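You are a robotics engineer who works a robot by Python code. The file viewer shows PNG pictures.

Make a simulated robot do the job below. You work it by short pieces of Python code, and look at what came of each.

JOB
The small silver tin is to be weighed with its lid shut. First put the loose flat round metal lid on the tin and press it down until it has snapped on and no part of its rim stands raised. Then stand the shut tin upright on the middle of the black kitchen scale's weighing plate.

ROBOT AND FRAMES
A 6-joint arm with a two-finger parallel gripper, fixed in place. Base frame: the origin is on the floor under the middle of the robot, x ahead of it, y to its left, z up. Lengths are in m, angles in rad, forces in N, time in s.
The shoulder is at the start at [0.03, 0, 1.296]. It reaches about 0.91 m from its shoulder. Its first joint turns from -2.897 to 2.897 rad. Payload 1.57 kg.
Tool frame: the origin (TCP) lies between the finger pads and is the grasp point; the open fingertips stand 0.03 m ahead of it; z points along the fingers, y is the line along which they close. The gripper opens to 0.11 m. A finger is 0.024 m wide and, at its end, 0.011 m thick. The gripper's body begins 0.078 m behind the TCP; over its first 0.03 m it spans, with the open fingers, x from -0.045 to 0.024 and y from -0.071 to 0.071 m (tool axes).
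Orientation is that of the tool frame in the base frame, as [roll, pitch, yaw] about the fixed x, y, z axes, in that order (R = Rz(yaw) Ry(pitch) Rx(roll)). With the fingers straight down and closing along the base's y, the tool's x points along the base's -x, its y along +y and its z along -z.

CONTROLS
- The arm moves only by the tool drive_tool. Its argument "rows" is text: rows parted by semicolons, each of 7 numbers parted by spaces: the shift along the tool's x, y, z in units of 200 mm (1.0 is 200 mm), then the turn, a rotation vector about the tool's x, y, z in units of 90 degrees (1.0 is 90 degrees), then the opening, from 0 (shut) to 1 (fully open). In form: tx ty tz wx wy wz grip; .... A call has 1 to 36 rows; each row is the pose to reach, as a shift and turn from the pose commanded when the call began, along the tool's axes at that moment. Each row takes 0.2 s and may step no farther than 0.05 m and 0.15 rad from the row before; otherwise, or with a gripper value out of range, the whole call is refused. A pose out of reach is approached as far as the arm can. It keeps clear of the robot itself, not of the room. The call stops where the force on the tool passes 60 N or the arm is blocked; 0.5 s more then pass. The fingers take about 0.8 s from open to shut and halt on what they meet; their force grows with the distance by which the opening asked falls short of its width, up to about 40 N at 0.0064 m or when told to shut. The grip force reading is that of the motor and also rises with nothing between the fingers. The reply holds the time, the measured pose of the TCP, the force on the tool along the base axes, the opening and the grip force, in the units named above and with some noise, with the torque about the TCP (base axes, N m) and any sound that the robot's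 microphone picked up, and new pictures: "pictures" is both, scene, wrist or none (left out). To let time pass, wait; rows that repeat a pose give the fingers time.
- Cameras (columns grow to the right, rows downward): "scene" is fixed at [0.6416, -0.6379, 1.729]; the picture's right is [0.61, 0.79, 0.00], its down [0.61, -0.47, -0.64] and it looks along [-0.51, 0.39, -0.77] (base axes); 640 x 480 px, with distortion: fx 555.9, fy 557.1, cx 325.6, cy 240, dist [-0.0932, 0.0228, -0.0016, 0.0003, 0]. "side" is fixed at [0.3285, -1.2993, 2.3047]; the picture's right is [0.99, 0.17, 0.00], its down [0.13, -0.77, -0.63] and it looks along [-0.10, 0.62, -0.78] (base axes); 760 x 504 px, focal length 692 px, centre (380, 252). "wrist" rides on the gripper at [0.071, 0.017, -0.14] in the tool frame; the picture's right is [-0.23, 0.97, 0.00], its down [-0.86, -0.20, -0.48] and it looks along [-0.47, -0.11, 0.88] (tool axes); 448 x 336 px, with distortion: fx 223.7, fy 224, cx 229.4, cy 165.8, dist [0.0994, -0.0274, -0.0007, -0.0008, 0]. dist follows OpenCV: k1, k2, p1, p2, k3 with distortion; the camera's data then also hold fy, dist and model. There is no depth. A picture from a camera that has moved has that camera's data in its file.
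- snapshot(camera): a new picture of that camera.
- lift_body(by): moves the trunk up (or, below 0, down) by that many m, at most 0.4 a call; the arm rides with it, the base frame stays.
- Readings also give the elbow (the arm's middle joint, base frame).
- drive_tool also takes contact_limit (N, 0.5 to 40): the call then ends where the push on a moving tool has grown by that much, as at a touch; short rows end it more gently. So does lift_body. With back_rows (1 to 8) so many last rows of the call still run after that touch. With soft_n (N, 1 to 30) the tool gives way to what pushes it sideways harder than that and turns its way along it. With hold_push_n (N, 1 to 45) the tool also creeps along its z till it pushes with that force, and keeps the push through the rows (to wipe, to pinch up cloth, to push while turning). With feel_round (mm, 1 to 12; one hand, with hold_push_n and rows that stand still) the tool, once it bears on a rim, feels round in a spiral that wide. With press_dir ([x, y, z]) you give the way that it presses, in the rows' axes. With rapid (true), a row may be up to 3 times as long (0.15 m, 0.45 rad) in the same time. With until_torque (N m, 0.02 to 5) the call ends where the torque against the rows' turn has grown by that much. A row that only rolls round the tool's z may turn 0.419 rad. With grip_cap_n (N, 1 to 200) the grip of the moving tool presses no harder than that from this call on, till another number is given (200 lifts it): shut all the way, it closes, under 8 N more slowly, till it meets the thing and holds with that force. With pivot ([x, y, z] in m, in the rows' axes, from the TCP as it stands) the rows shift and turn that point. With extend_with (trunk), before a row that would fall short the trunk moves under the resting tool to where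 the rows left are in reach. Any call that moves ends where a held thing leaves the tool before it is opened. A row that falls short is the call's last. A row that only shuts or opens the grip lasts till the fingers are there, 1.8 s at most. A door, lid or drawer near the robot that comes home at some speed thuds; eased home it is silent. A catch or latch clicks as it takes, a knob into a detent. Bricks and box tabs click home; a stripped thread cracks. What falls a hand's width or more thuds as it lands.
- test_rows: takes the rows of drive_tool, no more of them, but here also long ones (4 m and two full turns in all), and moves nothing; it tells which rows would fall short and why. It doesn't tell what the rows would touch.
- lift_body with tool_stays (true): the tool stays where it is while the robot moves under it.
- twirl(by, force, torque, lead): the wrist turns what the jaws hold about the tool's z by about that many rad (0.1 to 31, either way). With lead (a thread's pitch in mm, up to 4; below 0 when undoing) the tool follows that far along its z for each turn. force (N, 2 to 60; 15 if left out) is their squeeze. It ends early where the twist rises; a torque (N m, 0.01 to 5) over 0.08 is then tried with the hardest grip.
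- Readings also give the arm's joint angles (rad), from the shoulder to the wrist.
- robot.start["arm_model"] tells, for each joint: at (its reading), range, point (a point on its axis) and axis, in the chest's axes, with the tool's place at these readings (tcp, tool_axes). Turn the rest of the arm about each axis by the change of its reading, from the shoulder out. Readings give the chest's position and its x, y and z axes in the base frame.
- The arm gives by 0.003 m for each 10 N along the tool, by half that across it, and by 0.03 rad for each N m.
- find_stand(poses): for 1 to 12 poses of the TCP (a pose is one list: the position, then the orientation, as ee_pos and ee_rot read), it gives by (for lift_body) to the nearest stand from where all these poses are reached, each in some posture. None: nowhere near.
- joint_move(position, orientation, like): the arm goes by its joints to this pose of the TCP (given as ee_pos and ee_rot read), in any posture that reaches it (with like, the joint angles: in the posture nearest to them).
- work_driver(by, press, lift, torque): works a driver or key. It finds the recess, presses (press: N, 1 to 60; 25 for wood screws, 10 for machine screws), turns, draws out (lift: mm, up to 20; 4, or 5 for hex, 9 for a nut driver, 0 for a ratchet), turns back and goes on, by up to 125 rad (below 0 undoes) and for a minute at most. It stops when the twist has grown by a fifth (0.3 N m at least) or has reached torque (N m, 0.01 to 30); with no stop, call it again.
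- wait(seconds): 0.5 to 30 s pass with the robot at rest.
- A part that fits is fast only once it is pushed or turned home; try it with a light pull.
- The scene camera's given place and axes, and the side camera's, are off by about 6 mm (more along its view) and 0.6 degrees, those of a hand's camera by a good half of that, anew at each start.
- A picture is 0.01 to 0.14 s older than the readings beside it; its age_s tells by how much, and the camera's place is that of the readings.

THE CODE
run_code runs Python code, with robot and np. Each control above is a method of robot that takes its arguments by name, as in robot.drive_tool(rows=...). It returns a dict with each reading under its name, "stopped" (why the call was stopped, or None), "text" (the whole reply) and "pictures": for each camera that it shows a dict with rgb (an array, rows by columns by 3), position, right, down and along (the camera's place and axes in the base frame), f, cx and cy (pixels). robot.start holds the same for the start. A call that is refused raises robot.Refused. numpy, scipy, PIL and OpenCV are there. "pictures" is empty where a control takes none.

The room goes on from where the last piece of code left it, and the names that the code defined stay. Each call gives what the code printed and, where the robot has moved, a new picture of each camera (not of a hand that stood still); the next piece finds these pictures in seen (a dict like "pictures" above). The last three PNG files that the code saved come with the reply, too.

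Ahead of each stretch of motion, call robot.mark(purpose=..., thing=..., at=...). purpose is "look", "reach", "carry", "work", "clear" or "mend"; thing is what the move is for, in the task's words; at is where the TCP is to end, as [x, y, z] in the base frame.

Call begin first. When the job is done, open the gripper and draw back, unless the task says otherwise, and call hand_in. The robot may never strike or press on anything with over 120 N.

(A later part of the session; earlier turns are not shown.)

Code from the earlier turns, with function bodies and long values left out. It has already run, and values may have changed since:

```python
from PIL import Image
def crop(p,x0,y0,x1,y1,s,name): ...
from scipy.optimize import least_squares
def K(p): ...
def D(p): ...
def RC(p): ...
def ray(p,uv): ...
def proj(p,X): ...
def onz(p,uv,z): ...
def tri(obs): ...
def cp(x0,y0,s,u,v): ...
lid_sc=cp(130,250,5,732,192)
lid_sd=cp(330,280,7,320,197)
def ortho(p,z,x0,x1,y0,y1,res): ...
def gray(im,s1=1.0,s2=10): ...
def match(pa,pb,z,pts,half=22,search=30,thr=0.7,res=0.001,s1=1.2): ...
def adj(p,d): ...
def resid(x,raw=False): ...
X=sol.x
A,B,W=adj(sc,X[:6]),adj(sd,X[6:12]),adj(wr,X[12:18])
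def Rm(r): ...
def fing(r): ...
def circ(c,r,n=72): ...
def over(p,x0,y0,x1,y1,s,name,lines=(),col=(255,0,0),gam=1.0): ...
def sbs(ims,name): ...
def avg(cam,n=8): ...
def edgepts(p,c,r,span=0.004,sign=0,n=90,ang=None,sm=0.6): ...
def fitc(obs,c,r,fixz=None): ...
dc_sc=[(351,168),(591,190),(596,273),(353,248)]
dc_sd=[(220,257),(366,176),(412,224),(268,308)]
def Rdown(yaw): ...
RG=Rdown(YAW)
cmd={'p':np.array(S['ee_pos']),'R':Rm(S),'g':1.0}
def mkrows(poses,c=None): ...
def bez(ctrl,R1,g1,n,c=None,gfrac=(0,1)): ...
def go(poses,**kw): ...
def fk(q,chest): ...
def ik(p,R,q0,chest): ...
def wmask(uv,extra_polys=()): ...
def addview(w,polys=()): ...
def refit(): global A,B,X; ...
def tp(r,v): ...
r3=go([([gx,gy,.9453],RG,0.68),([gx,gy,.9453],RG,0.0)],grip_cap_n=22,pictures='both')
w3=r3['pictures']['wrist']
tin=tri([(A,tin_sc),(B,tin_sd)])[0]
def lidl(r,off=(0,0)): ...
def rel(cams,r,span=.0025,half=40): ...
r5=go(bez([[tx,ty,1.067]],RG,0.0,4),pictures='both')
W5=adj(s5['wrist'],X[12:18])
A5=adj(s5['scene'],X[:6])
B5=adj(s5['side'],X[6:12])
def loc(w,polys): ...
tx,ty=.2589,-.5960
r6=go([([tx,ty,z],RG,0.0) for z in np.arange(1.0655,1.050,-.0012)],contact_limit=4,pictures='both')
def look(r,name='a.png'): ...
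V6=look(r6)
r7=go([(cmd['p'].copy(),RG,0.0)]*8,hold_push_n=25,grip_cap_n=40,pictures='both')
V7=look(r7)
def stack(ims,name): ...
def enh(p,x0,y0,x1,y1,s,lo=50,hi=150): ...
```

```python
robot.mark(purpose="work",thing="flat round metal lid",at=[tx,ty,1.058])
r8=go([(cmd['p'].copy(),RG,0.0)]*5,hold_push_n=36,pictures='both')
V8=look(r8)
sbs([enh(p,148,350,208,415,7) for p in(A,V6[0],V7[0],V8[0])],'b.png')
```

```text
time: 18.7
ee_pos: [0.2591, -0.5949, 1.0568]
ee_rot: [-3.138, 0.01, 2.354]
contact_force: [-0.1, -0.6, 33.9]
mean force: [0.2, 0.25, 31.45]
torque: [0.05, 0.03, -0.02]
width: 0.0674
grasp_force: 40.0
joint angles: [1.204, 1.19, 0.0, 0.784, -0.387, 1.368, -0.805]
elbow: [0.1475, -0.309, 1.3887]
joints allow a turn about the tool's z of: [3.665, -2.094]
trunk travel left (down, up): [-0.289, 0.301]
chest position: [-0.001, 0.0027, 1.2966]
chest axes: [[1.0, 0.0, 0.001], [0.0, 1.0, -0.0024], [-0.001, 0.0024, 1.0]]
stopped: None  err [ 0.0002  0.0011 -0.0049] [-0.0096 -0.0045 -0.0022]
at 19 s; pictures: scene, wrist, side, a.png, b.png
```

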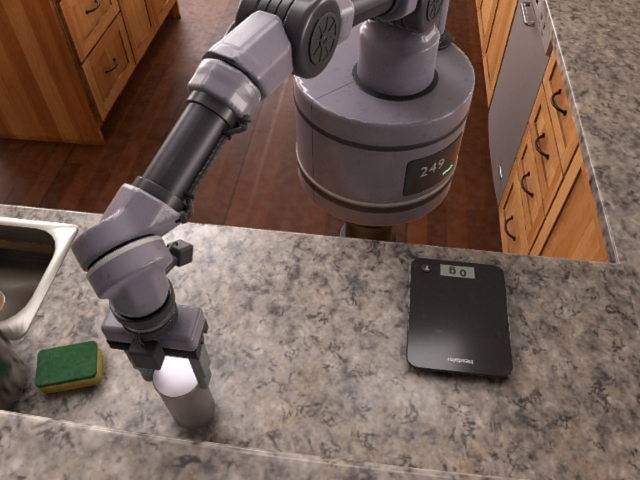

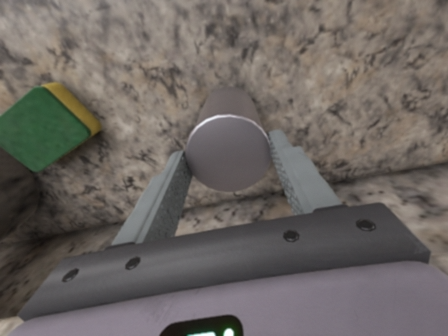

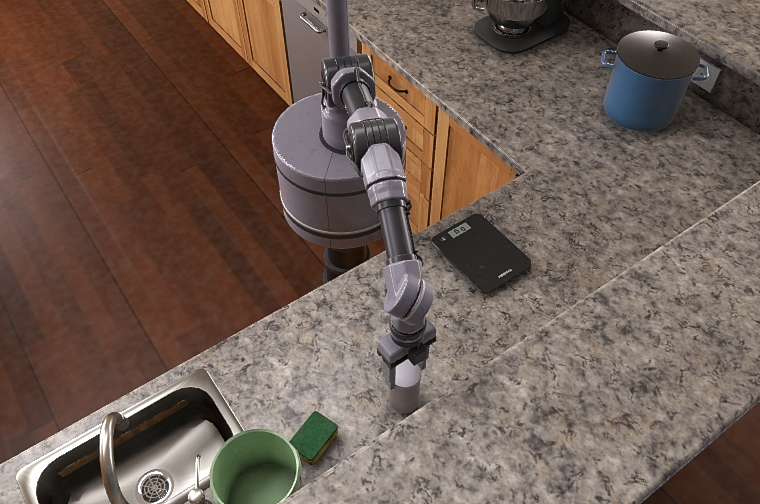

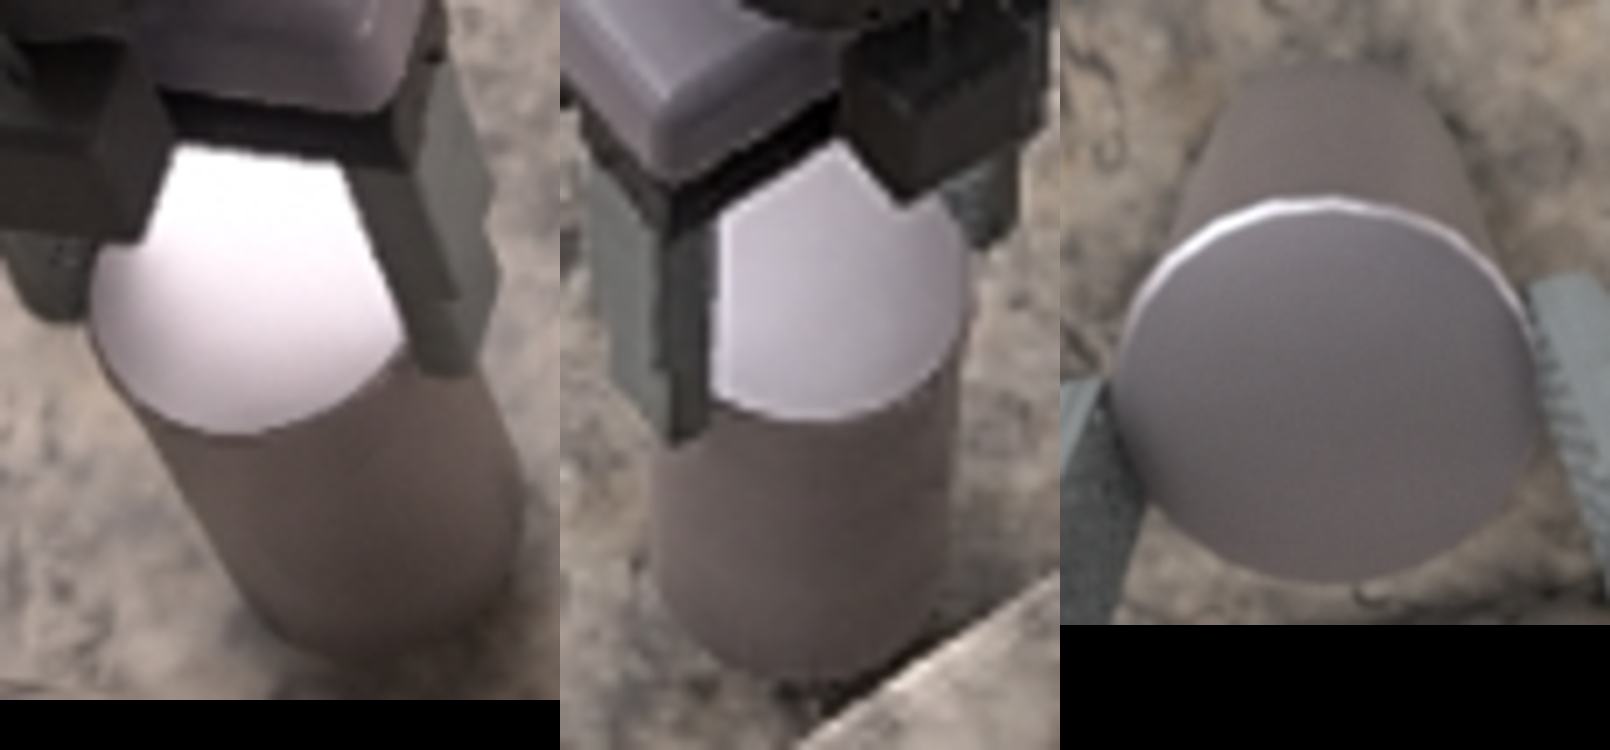

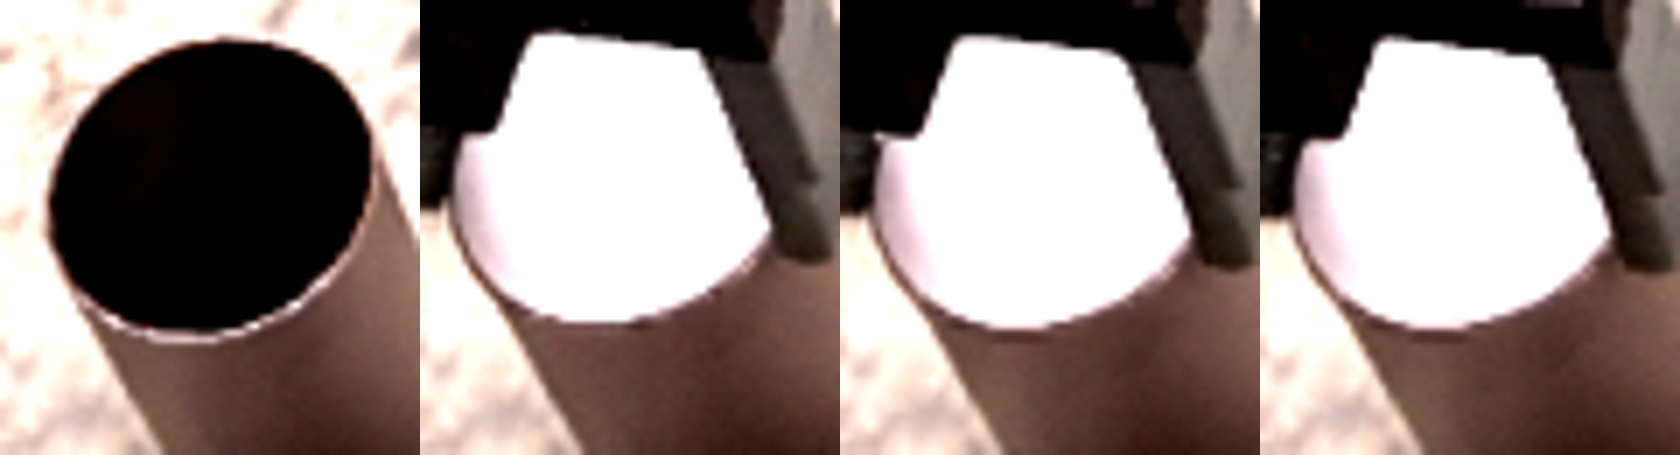

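```python
cmd['p']=np.array([tx,ty,1.0568-.010])
robot.mark(purpose="work",thing="flat round metal lid",at=[tx,ty,1.072])
r9=go(bez([[tx,ty,1.072]],RG,0.0,6),pictures='both')
V9=look(r9)
sbs([over(p,140,335,225,440,6,None,[circ([tin[0],tin[1],X[18]],.033)]) for p in(V8[0],V9[0])],'b.png')
```

```text
time: 20.1
ee_pos: [0.2601, -0.5962, 1.0656]
ee_rot: [-3.14, 0.0, 2.357]
contact_force: [0.2, -0.2, -0.4]
torque: [-0.05, 0.01, -0.01]
width: 0.0674
grasp_force: 39.4
joint angles: [1.204, 1.175, 0.0, 0.784, -0.4, 1.398, -0.813]
elbow: [0.1477, -0.309, 1.3955]
joints allow a turn about the tool's z of: [3.84, -2.094]
trunk travel left (down, up): [-0.289, 0.301]
chest position: [0.0011, 0.0001, 1.2942]
chest axes: [[1.0, 0.0, 0.0], [0.0, 1.0, 0.0001], [0.0, -0.0001, 1.0]]
stopped: None  err [ 0.0012 -0.0002 -0.0064] [-0.0011  0.0011  0.0008]
at 20 s; pictures: scene, wrist, side, a.png, b.png
```

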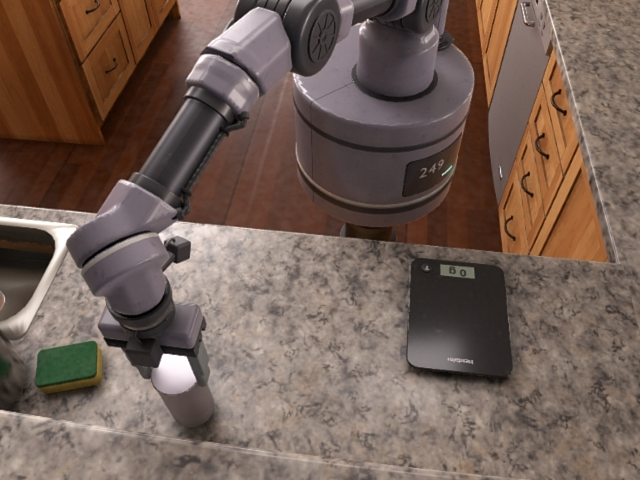

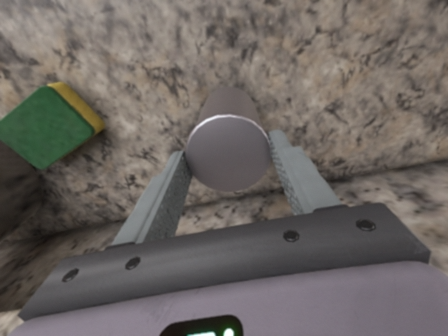

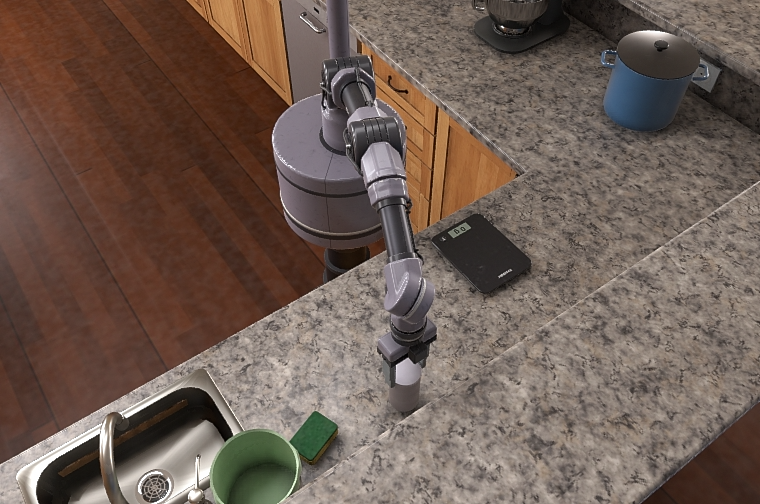

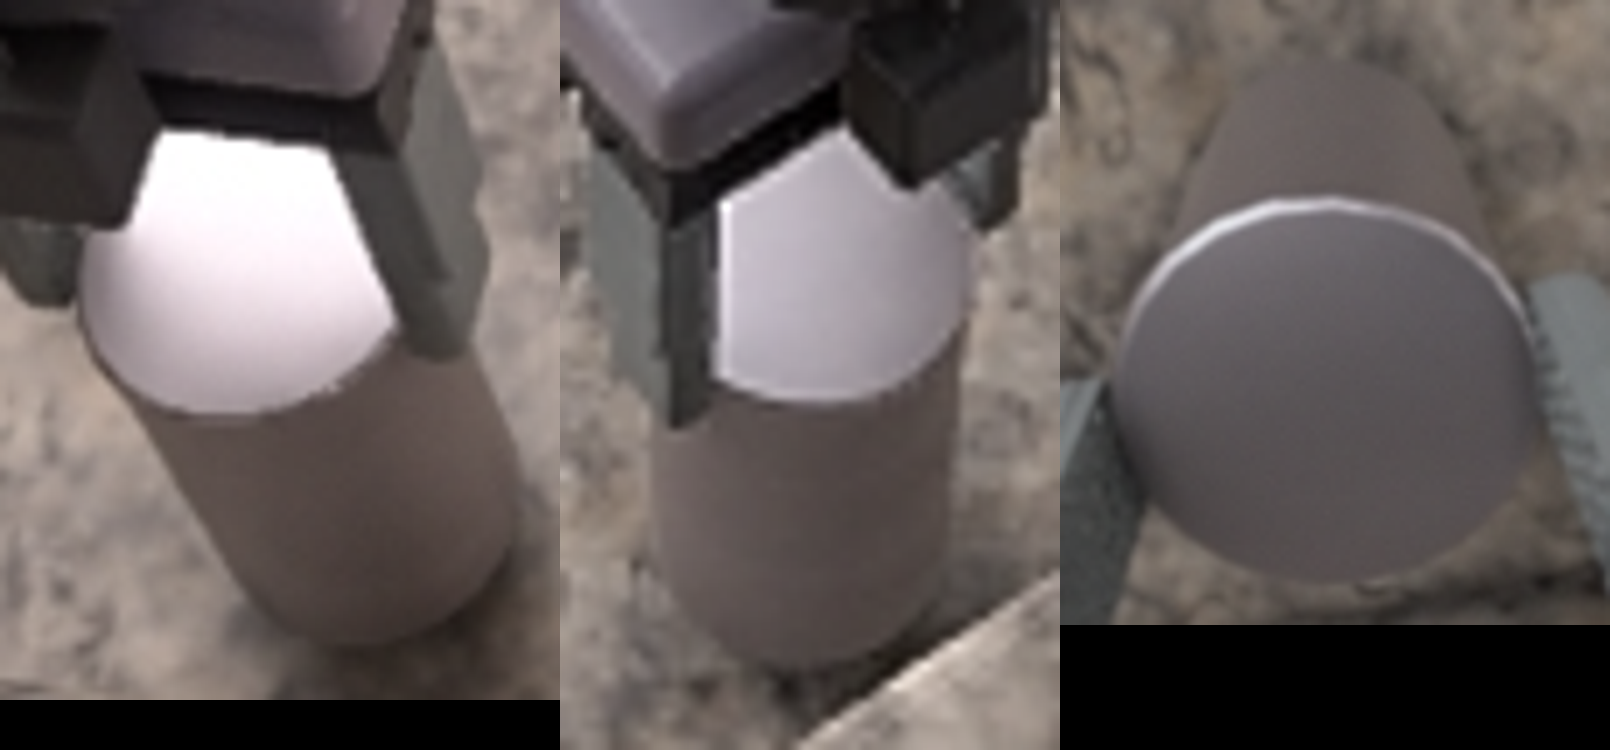

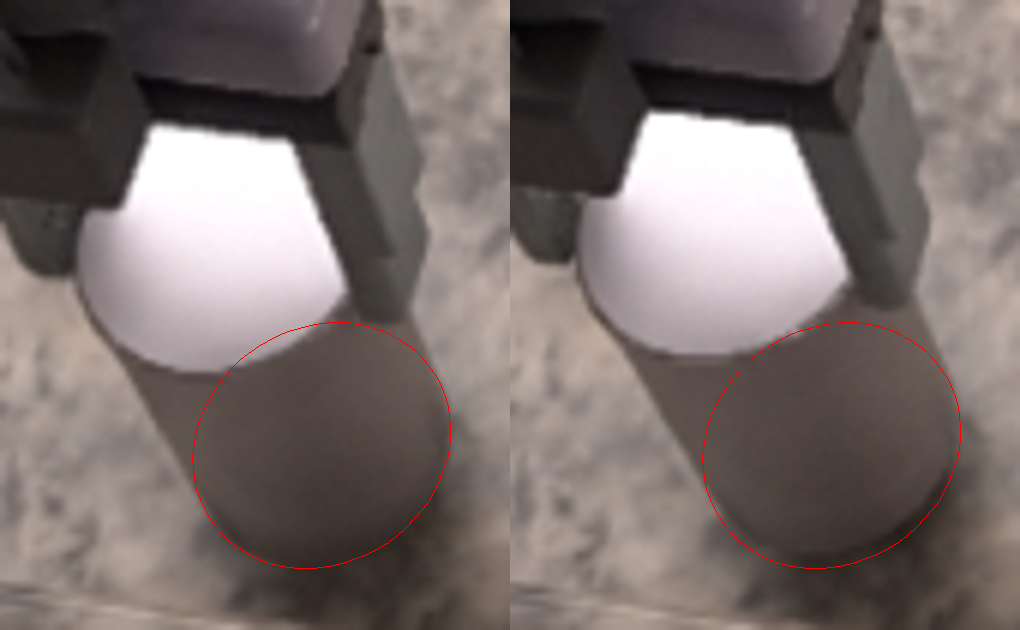

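```python
dcs=np.array([tri([(A,cp(390,240,7,*a)),(B,cp(420,200,8,*b))])[0] for a,b in zip(dc_sc,dc_sd)]);print(dcs,dcs.mean(0))
zs=dcs[:,2].mean()-.0004
def rect(c,hl,hw,an):
    u=np.array([np.cos(an),np.sin(an),0]);v=np.array([-u[1],u[0],0]);c=np.array(c)
    return np.array([c+a*hl*u+b*hw*v for a,b in((1,1),(1,-1),(-1,-1),(-1,1),(1,1))])
# edge points of the plate's top in the scene picture
E={'front':[(230,126),(450,150),(730,178)],'back':[(200,889),(480,920),(780,952)],'l':[(147,220),(135,520),(121,810)],'r':[(800,250),(830,560),(858,870)]}
P={k:onz(A,[cp(390,240,7,*q) for q in v],zs)[:,:2] for k,v in E.items()}
an=np.radians(-45.2);u=np.array([np.cos(an),np.sin(an)]);v=np.array([-u[1],u[0]])
for k in P: print(k,P[k]@u,P[k]@v)
cu=((P['front']@u).mean()+(P['back']@u).mean())/2;cv_=((P['l']@v).mean()+(P['r']@v).mean())/2
hl=(P['back']@u).mean()-cu;hw_=(P['r']@v).mean()-cv_
SC=np.r_[cu*u+cv_*v,zs];print(SC,hl,hw_)
ls=[rect(SC,hl,hw_,an),circ(SC,.033)]
sbs([over(A,395,245,525,390,6,None,ls,gam=.55),over(B,425,205,540,302,7,None,ls,gam=.55)],'a.png')
```

```text
[[ 0.3052 -0.1134  0.9355]
 [ 0.349  -0.071   0.9364]
 [ 0.3659 -0.0862  0.9323]
 [ 0.3226 -0.1301  0.9332]] [ 0.3357 -0.1002  0.9344]
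front [0.2847 0.2856 0.286 ] [0.1057 0.1624 0.2345]
back [0.5017 0.5023 0.5027] [0.1025 0.1653 0.2324]
l [0.3173 0.4065 0.484 ] [0.0851 0.0848 0.0841]
r [0.3068 0.3984 0.4804] [0.2509 0.2513 0.2516]
[ 0.3967 -0.1611  0.934 ] 0.10840960191155458 0.0833012439091009
at 20 s; pictures: a.png
```

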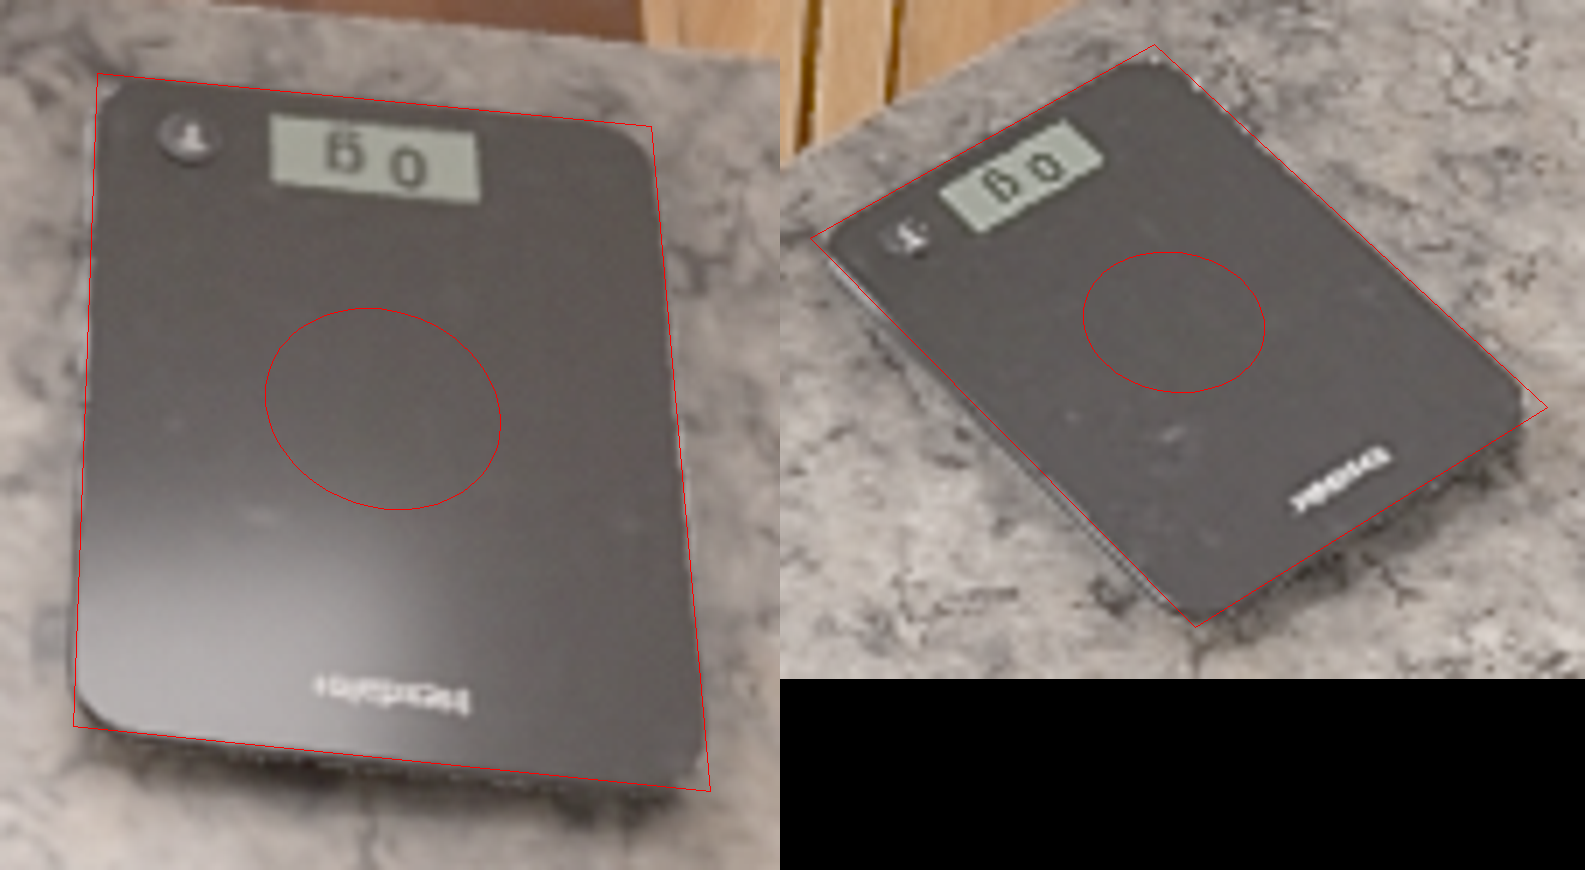

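```python
cmd['p']=np.array([.2592,-.5962,1.0656])
sx,sy=SC[:2]+u*.006
path=bez([[.2592,-.5962,1.125],[.33,-.38,1.14],[sx,sy,1.145],[sx,sy,1.087]],RG,0.0,20)
print(robot.test_rows(rows=mkrows(path))['text'])
robot.mark(purpose="carry",thing="shut tin",at=[float(sx),float(sy),1.076])
r10=go(path,pictures='both')
ls=[rect(SC,hl,hw_,an),circ([sx,sy,zs],.033)]
sbs([over(adj(r10['pictures']['scene'],X[:6]),395,225,535,390,5,None,ls),over(adj(r10['pictures']['wrist'],X[12:18]),110,20,350,230,4,None,ls)],'a.png')
```

```text
every row is in reach
time: 24.4
ee_pos: [0.4018, -0.1648, 1.0862]
ee_rot: [-3.14, 0.0, 2.357]
contact_force: [-0.5, 0.2, -1.0]
torque: [0.0, -0.02, 0.0]
width: 0.0674
grasp_force: 39.8
joint angles: [0.415, 0.518, 0.0, 2.047, -0.175, 0.67, 0.201]
elbow: [0.2114, -0.0833, 1.5764]
joints allow a turn about the tool's z of: [2.793, -3.142]
trunk travel left (down, up): [-0.289, 0.301]
chest position: [0.0012, 0.0002, 1.2942]
chest axes: [[1.0, 0.0, -0.0001], [0.0, 1.0, 0.0], [0.0001, 0.0, 1.0]]
stopped: None  err [ 0.0009  0.0005 -0.0008] [-0.0011  0.0011  0.0008]
at 24 s; pictures: scene, wrist, side, a.png
```

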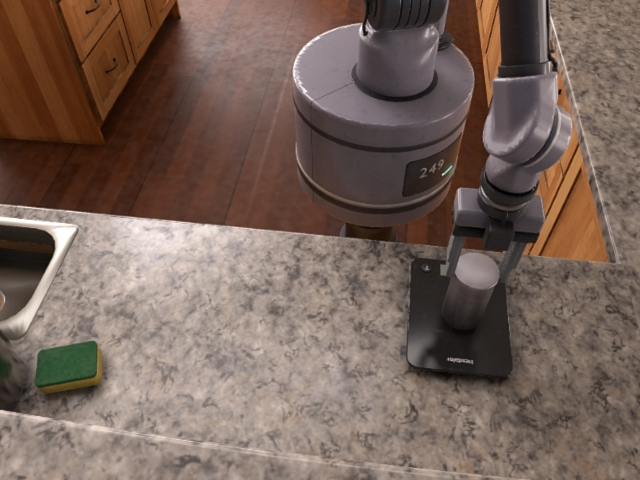

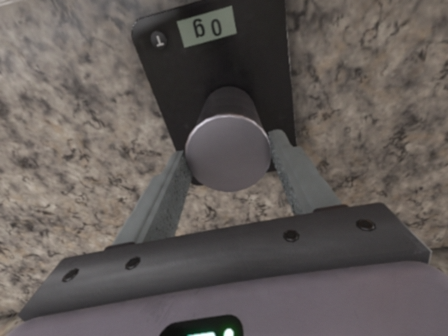

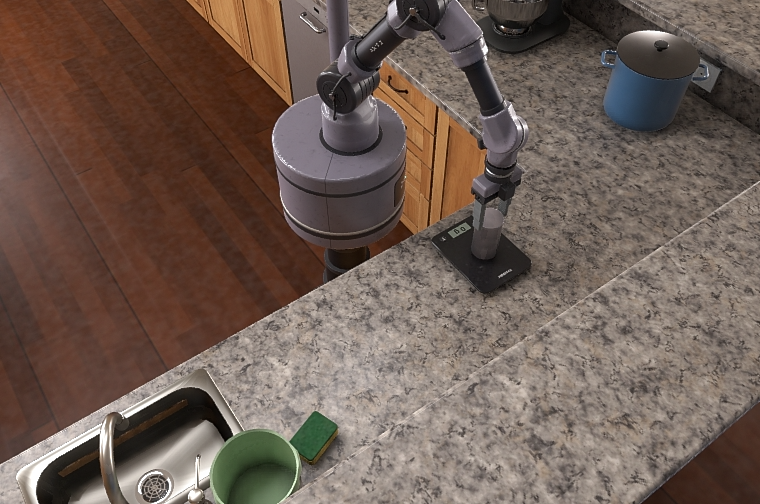

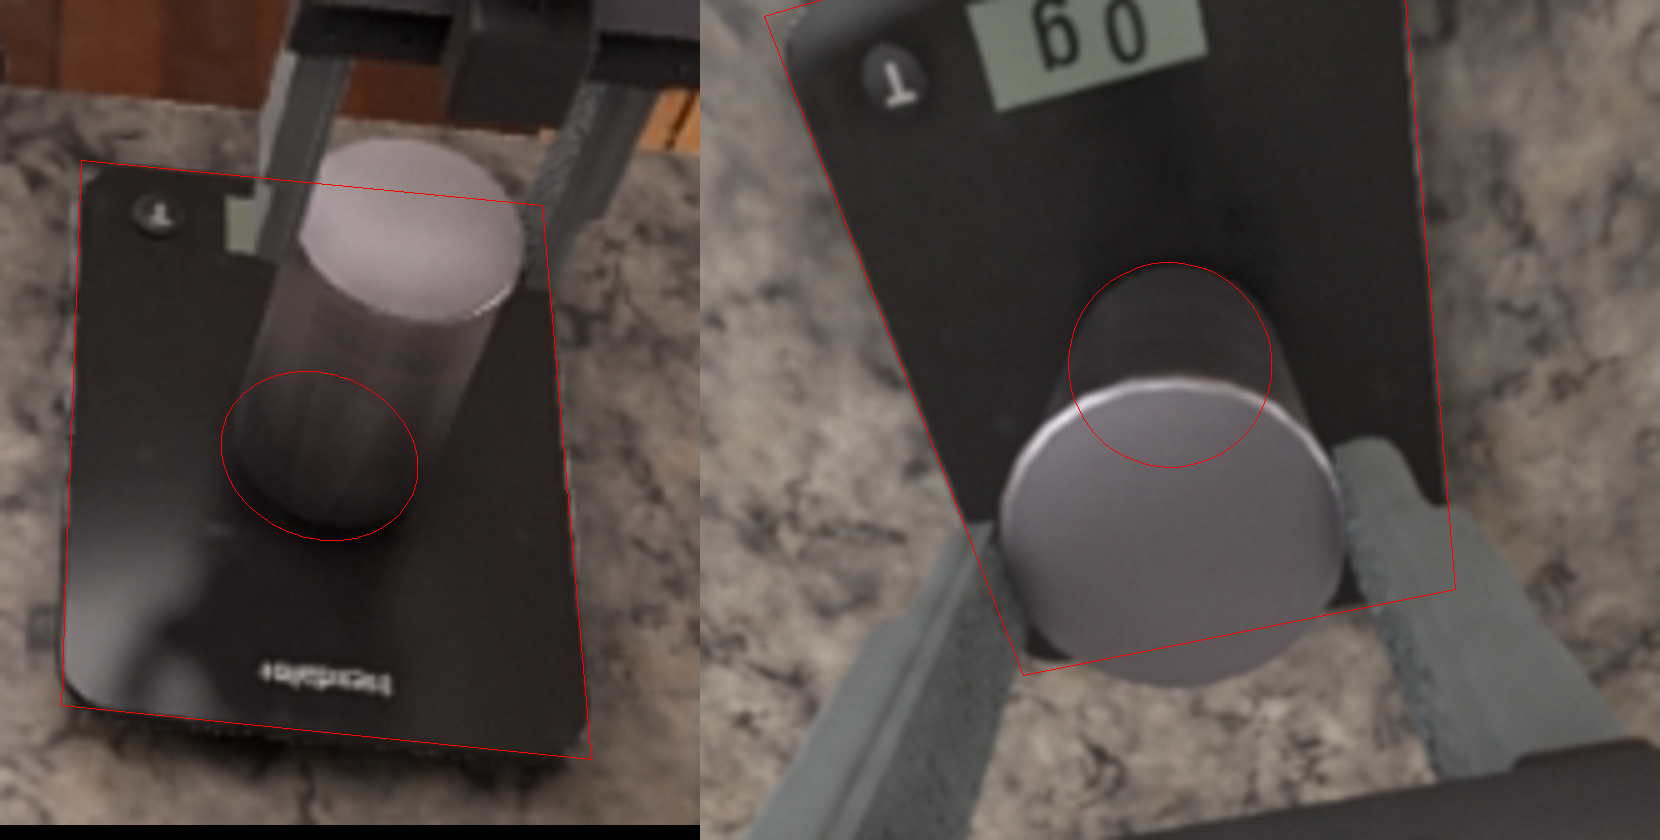

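```python
sx-=.0007
robot.mark(purpose="carry",thing="shut tin",at=[float(sx),float(sy),1.076])
r11=go([([sx,sy,z],RG,0.0) for z in [1.084,1.0815]+list(np.arange(1.080,1.0675,-.0012))],contact_limit=3,pictures='both')
```

```text
time: 26.8
ee_pos: [0.4007, -0.165, 1.0741]
ee_rot: [-3.14, 0.002, 2.357]
contact_force: [0.5, -0.1, 0.8]
torque: [-0.01, 0.02, -0.02]
width: 0.0674
grasp_force: 39.6
joint angles: [0.417, 0.546, 0.0, 2.049, -0.166, 0.634, 0.209]
elbow: [0.2195, -0.0844, 1.5706]
joints allow a turn about the tool's z of: [2.793, -3.142]
trunk travel left (down, up): [-0.289, 0.301]
chest position: [0.001, 0.0003, 1.2942]
chest axes: [[1.0, 0.0, 0.0001], [0.0, 1.0, -0.0001], [-0.0001, 0.0001, 1.0]]
stopped in row 10: the force on the tool changed by as much as was asked; the commanded pose now lies on the row's line, as far along as the tool got
stopped: stopped in row 10: the force on the tool changed by as much as was asked; the commanded pose now lies on the row's line, as far along as the tool got  err [0.0005 0.0003 0.0061] [-0.0025 -0.0003  0.0008]
at 27 s; pictures: scene, wrist, side
```

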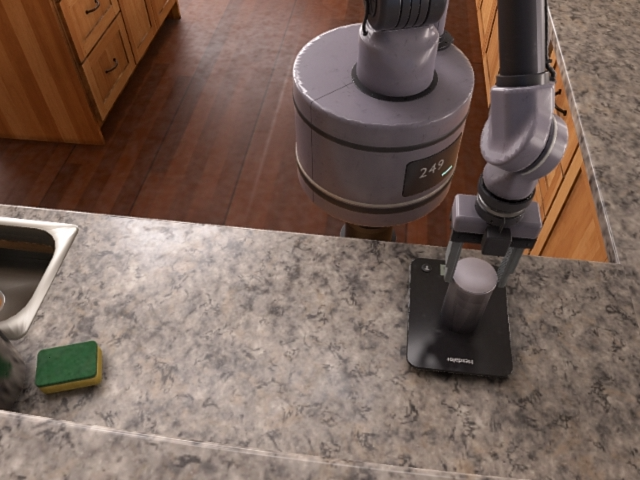

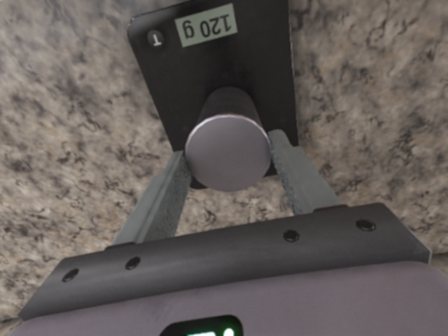

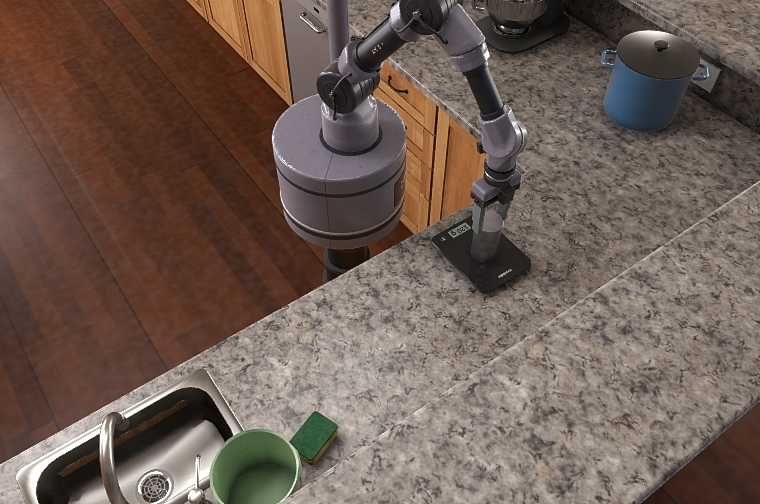

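```python
cmd['p']=np.array([sx,sy,1.0741])
robot.mark(purpose="clear",thing="shut tin",at=[float(sx),float(sy),1.2])
c2=dict(cmd);c2['g']=1.0
r12=go([(cmd['p'].copy(),RG,1.0)]+bez([[sx,sy,1.2]],RG,1.0,7,c=c2),pictures='both')
Af=adj(r12['pictures']['scene'],X[:6]);Wf=adj(r12['pictures']['wrist'],X[12:18]);Bf=adj(robot.snapshot(camera='side')['pictures']['side'],X[6:12])
sbs([over(Af,430,245,510,345,8,None,gam=.7),over(Bf,462,200,512,275,10,None,gam=.7),over(Wf,180,40,275,150,6,None,gam=.7)],'a.png')
```

```text
time: 29.4
ee_pos: [0.3996, -0.1642, 1.2017]
ee_rot: [3.141, 0.0, 2.355]
contact_force: [0.2, 0.3, 0.1]
torque: [0.0, 0.01, 0.02]
width: 0.1101
grasp_force: 0.0
joint angles: [0.419, 0.291, 0.0, 1.951, -0.283, 1.049, 0.087]
elbow: [0.1522, -0.0521, 1.6124]
joints allow a turn about the tool's z of: [2.793, -2.967]
trunk travel left (down, up): [-0.289, 0.301]
chest position: [0.0011, 0.0001, 1.2942]
chest axes: [[1.0, 0.0, 0.0], [0.0, 1.0, 0.0001], [0.0, -0.0001, 1.0]]
stopped: None  err [-0.0006  0.0011  0.0017] [ 0.0004 -0.0004 -0.0012]
at 29 s; pictures: scene, wrist, side, a.png
```

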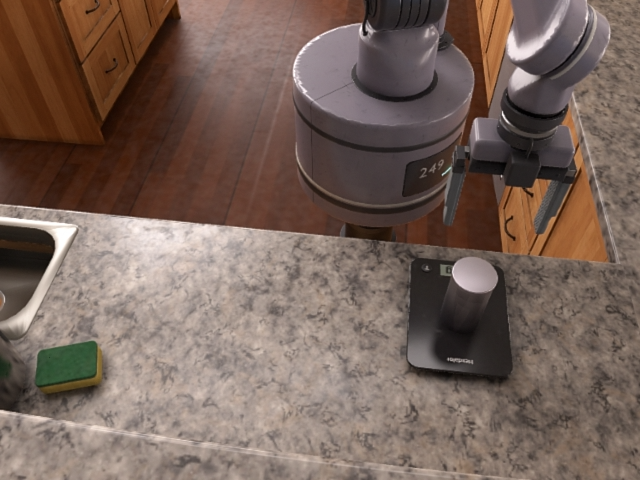

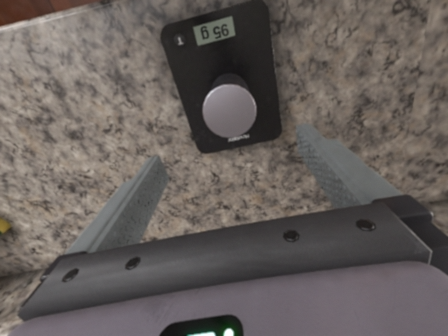

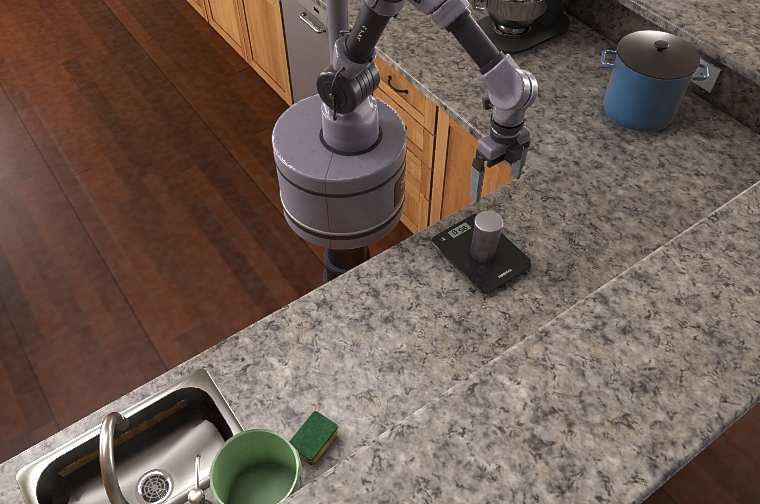

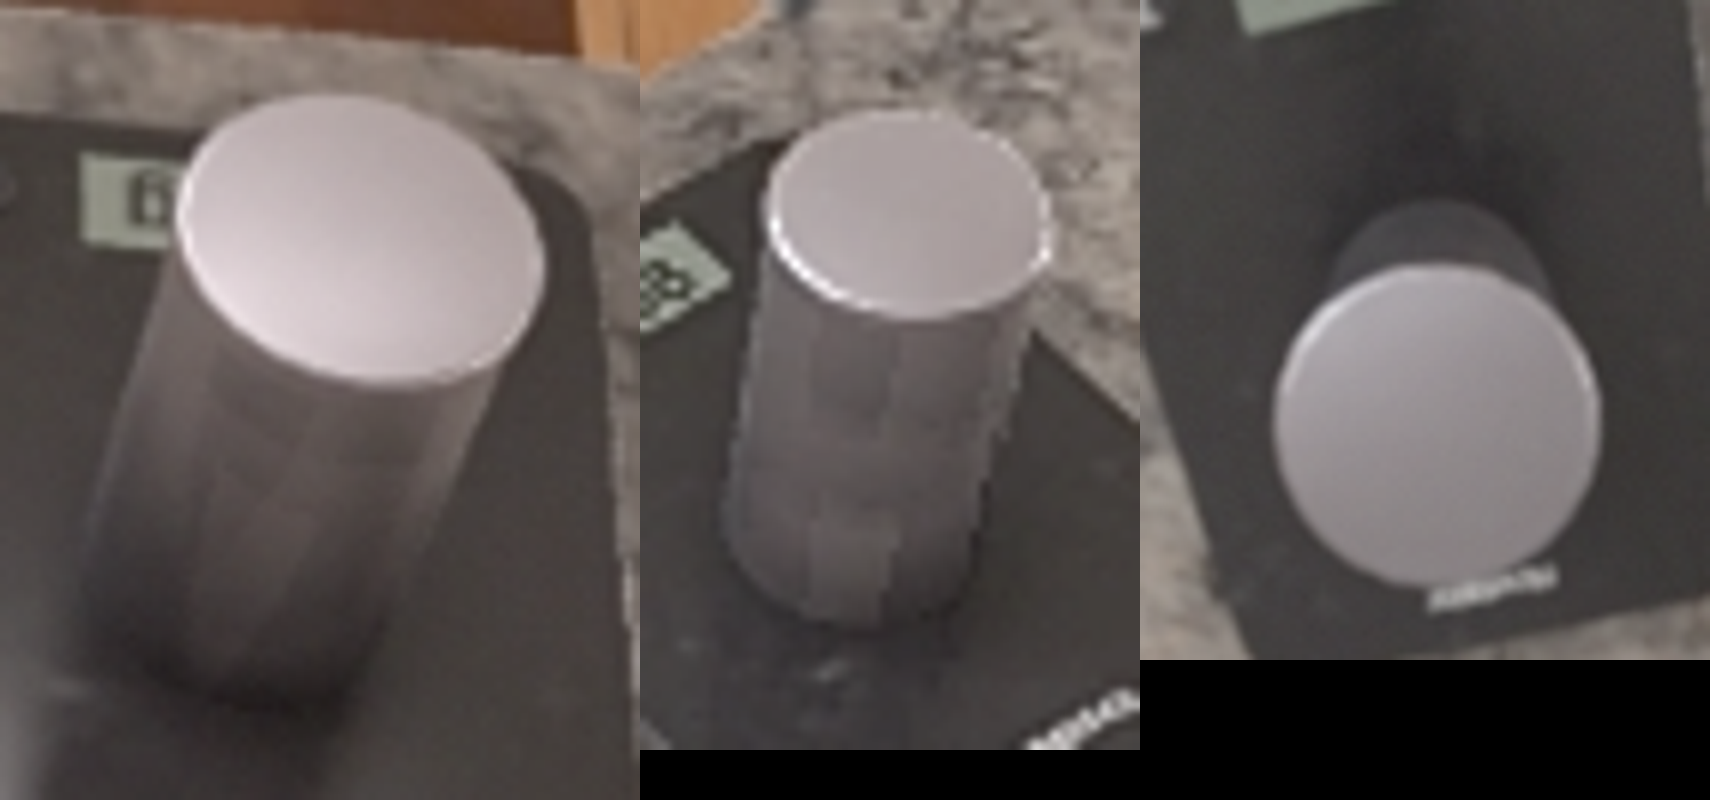

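```python
c=tri([(Af,cp(430,245,8,360,241)),(Bf,cp(462,200,10,908-640,214)),(Wf,cp(180,40,6,1437-1140,424))]);print(c);c=c[0]
def fit3(obs,c):
    def f(x):
        n=np.array([x[3],x[4],1.]);n/=np.linalg.norm(n);o=[]
        for k,(p,e) in enumerate(obs):
            d=ray(p,e);cc=np.r_[x[:2]+ (x[5+3*k+1:5+3*k+3]),x[2]];t=((cc-p['position'])@n)/(d@n);o.append(np.linalg.norm(p['position']+d*t[:,None]-cc,axis=1)-x[5+3*k]);o.append(x[5+3*k+1:5+3*k+3]*.3)
        return np.concatenate(o)
    s=least_squares(f,np.r_[c,0,0,[.0335,0,0]*len(obs)],loss='cauchy',f_scale=.0004);return s.x,np.median(np.abs(s.fun))
x,e=fit3([(p,edgepts(p,c,.0335,.003,-1,sm=.4)) for p in(Af,Bf,Wf)],c);print(x,e)
print('tilt deg',np.degrees(x[3:5]),'off centre',x[:2]-SC[:2],'height',x[2]-(X[18]+1.0741-1.0572),'open tin',tin[2]-X[18])
ls=[circ(x[:3],.0337),circ([x[0],x[1],.9325],.033)]
sbs([over(Af,430,245,510,345,8,None,ls,gam=.7),over(Bf,462,200,512,275,10,None,ls,gam=.7),over(Wf,180,40,275,150,6,None,ls,gam=.7)],'a.png')
```

```text
(array([ 0.4008, -0.162 ,  1.0489]), [array([-0.3, -0.3]), array([-0.6,  0.1]), array([1.4, 0.6])])
[ 0.4013 -0.1631  1.0517 -0.0301  0.0309  0.0346  0.0001  0.0001  0.0349  0.0007 -0.0002  0.0339 -0.0014  0.0001] 0.0002221731541744702
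tilt deg [-1.7271  1.7694] off centre [ 0.0046 -0.002 ] height 0.11921804182444151 open tin 0.11344274532162302
at 29 s; pictures: a.png
```

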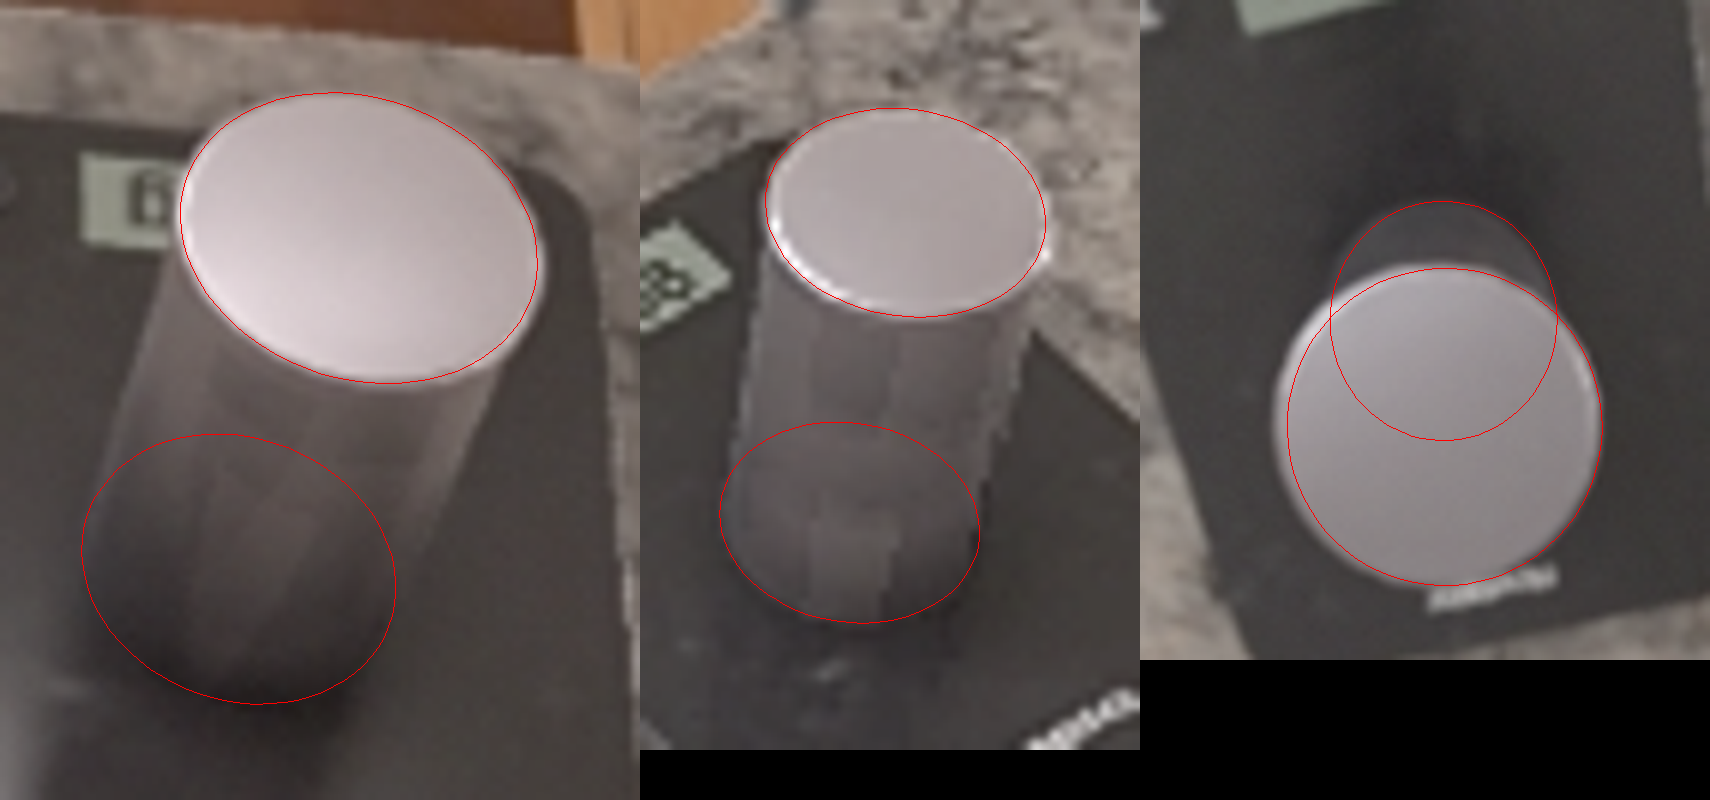

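```python
lid=tri([(A,lid_sc),(B,lid_sd)])[0]
def t1(p,c,sign=-1,r=.0338,span=.003):
    for it in range(2):
        e=edgepts(p,c,r,span,sign,sm=.4,n=180);cc,_=fitc([(p,e)],c,r,c[2]);c=cc[:3];r=cc[3];span=.0018
    def f(x):
        n=np.array([-x[3]*.707,x[3]*.707,1.]);cc=np.r_[x[:2],c[2]];d=ray(p,e);t=((cc-p['position'])@n)/(d@n)
        return np.linalg.norm(p['position']+d*t[:,None]-cc,axis=1)-x[2]
    s=least_squares(f,np.r_[c[:2],r,0],loss='cauchy',f_scale=.0003);return round(float(np.degrees(s.x[3])),2),round(float(s.x[2]),4),round(float(np.median(np.abs(s.fun))),5)
print('flat on counter: scene',t1(A,lid),'side',t1(B,lid))
print('final: scene',t1(Af,x[:3]),'side',t1(Bf,x[:3]),'wrist',t1(Wf,x[:3]))
hand=[('flat',adj(w3,X[12:18]),r3),('air',W5,r5),('touch',V6[2],r6),('snap',V7[2],r7),('firm',V8[2],r8),('pull',V9[2],r9),('carry',adj(r10['pictures']['wrist'],X[12:18]),r10),('set',adj(r11['pictures']['wrist'],X[12:18]),r11)]
def chroma(p):
    q=dict(p);a=p['rgb'].astype(float);g=(a[:,:,2]/(a[:,:,0]+1))*255;q['rgb']=np.dstack([g]*3);return q
for n,p,r in hand: print(n,t1(p,tp(r,(-.0015,0,.025)),0),t1(chroma(p),tp(r,(-.0015,0,.025)),-1))
sbs([enh(hand[i][1],180,82,280,195,4,20,170) for i in(0,1,5,7)],'a.png')
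sbs([enh(p,148,350,208,405,7,130,255) for p in(A5,V6[0],V8[0],V9[0])],'b.png')
```

```text
flat on counter: scene (0.26, 0.0335, 0.00022) side (5.43, 0.0347, 0.00023)
final: scene (2.85, 0.0347, 0.00015) side (2.22, 0.0349, 0.00026) wrist (-3.58, 0.0347, 0.00011)
flat (-0.37, 0.0342, 0.00016) (0.37, 0.0344, 0.00022)
air (-1.2, 0.0342, 0.00018) (-0.88, 0.0336, 0.00039)
touch (-0.76, 0.0341, 0.00022) (-0.56, 0.0336, 0.00033)
snap (-0.7, 0.0343, 0.00019) (-0.04, 0.0337, 0.00032)
firm (-0.9, 0.0348, 0.00018) (0.37, 0.0341, 0.00034)
pull (-2.18, 0.0347, 0.00022) (-0.48, 0.0339, 0.00035)
carry (-1.72, 0.0352, 0.00016) (-2.24, 0.035, 0.00035)
set (-1.44, 0.0352, 0.00016) (-4.03, 0.0357, 0.00043)
at 29 s; pictures: a.png, b.png
```

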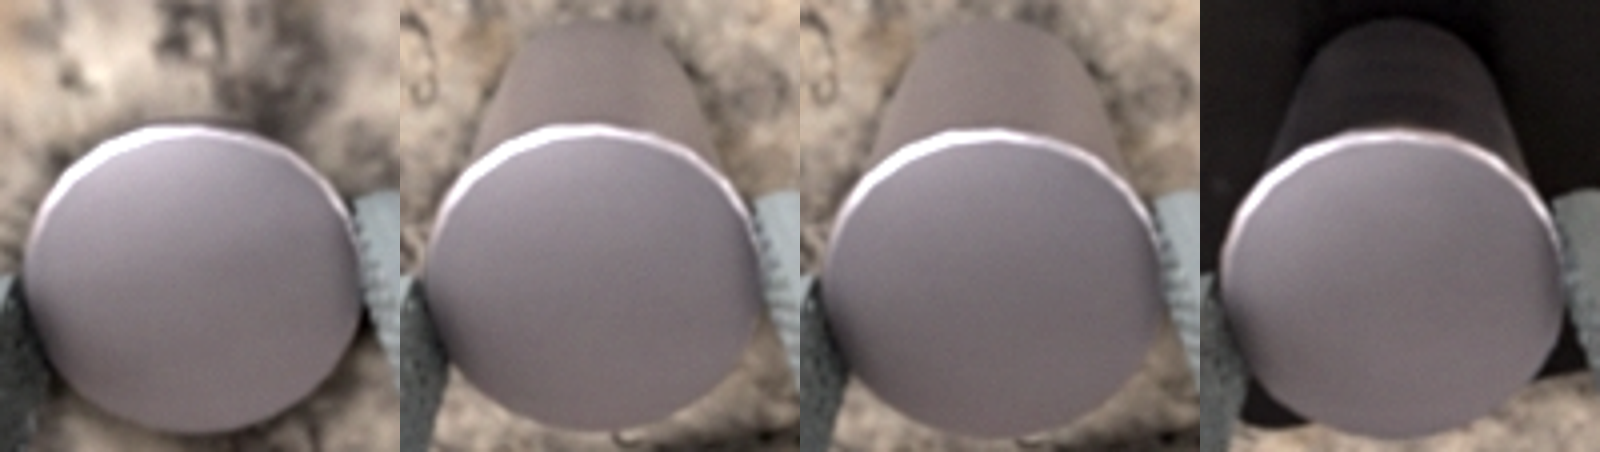

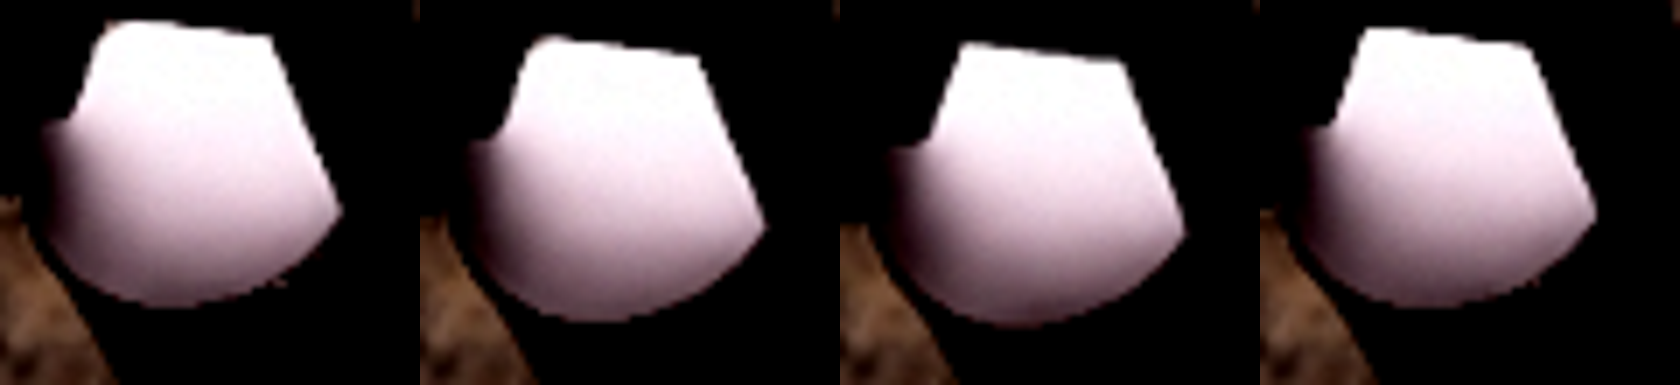

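Request:
hand_in()

```text
Handed in.
```

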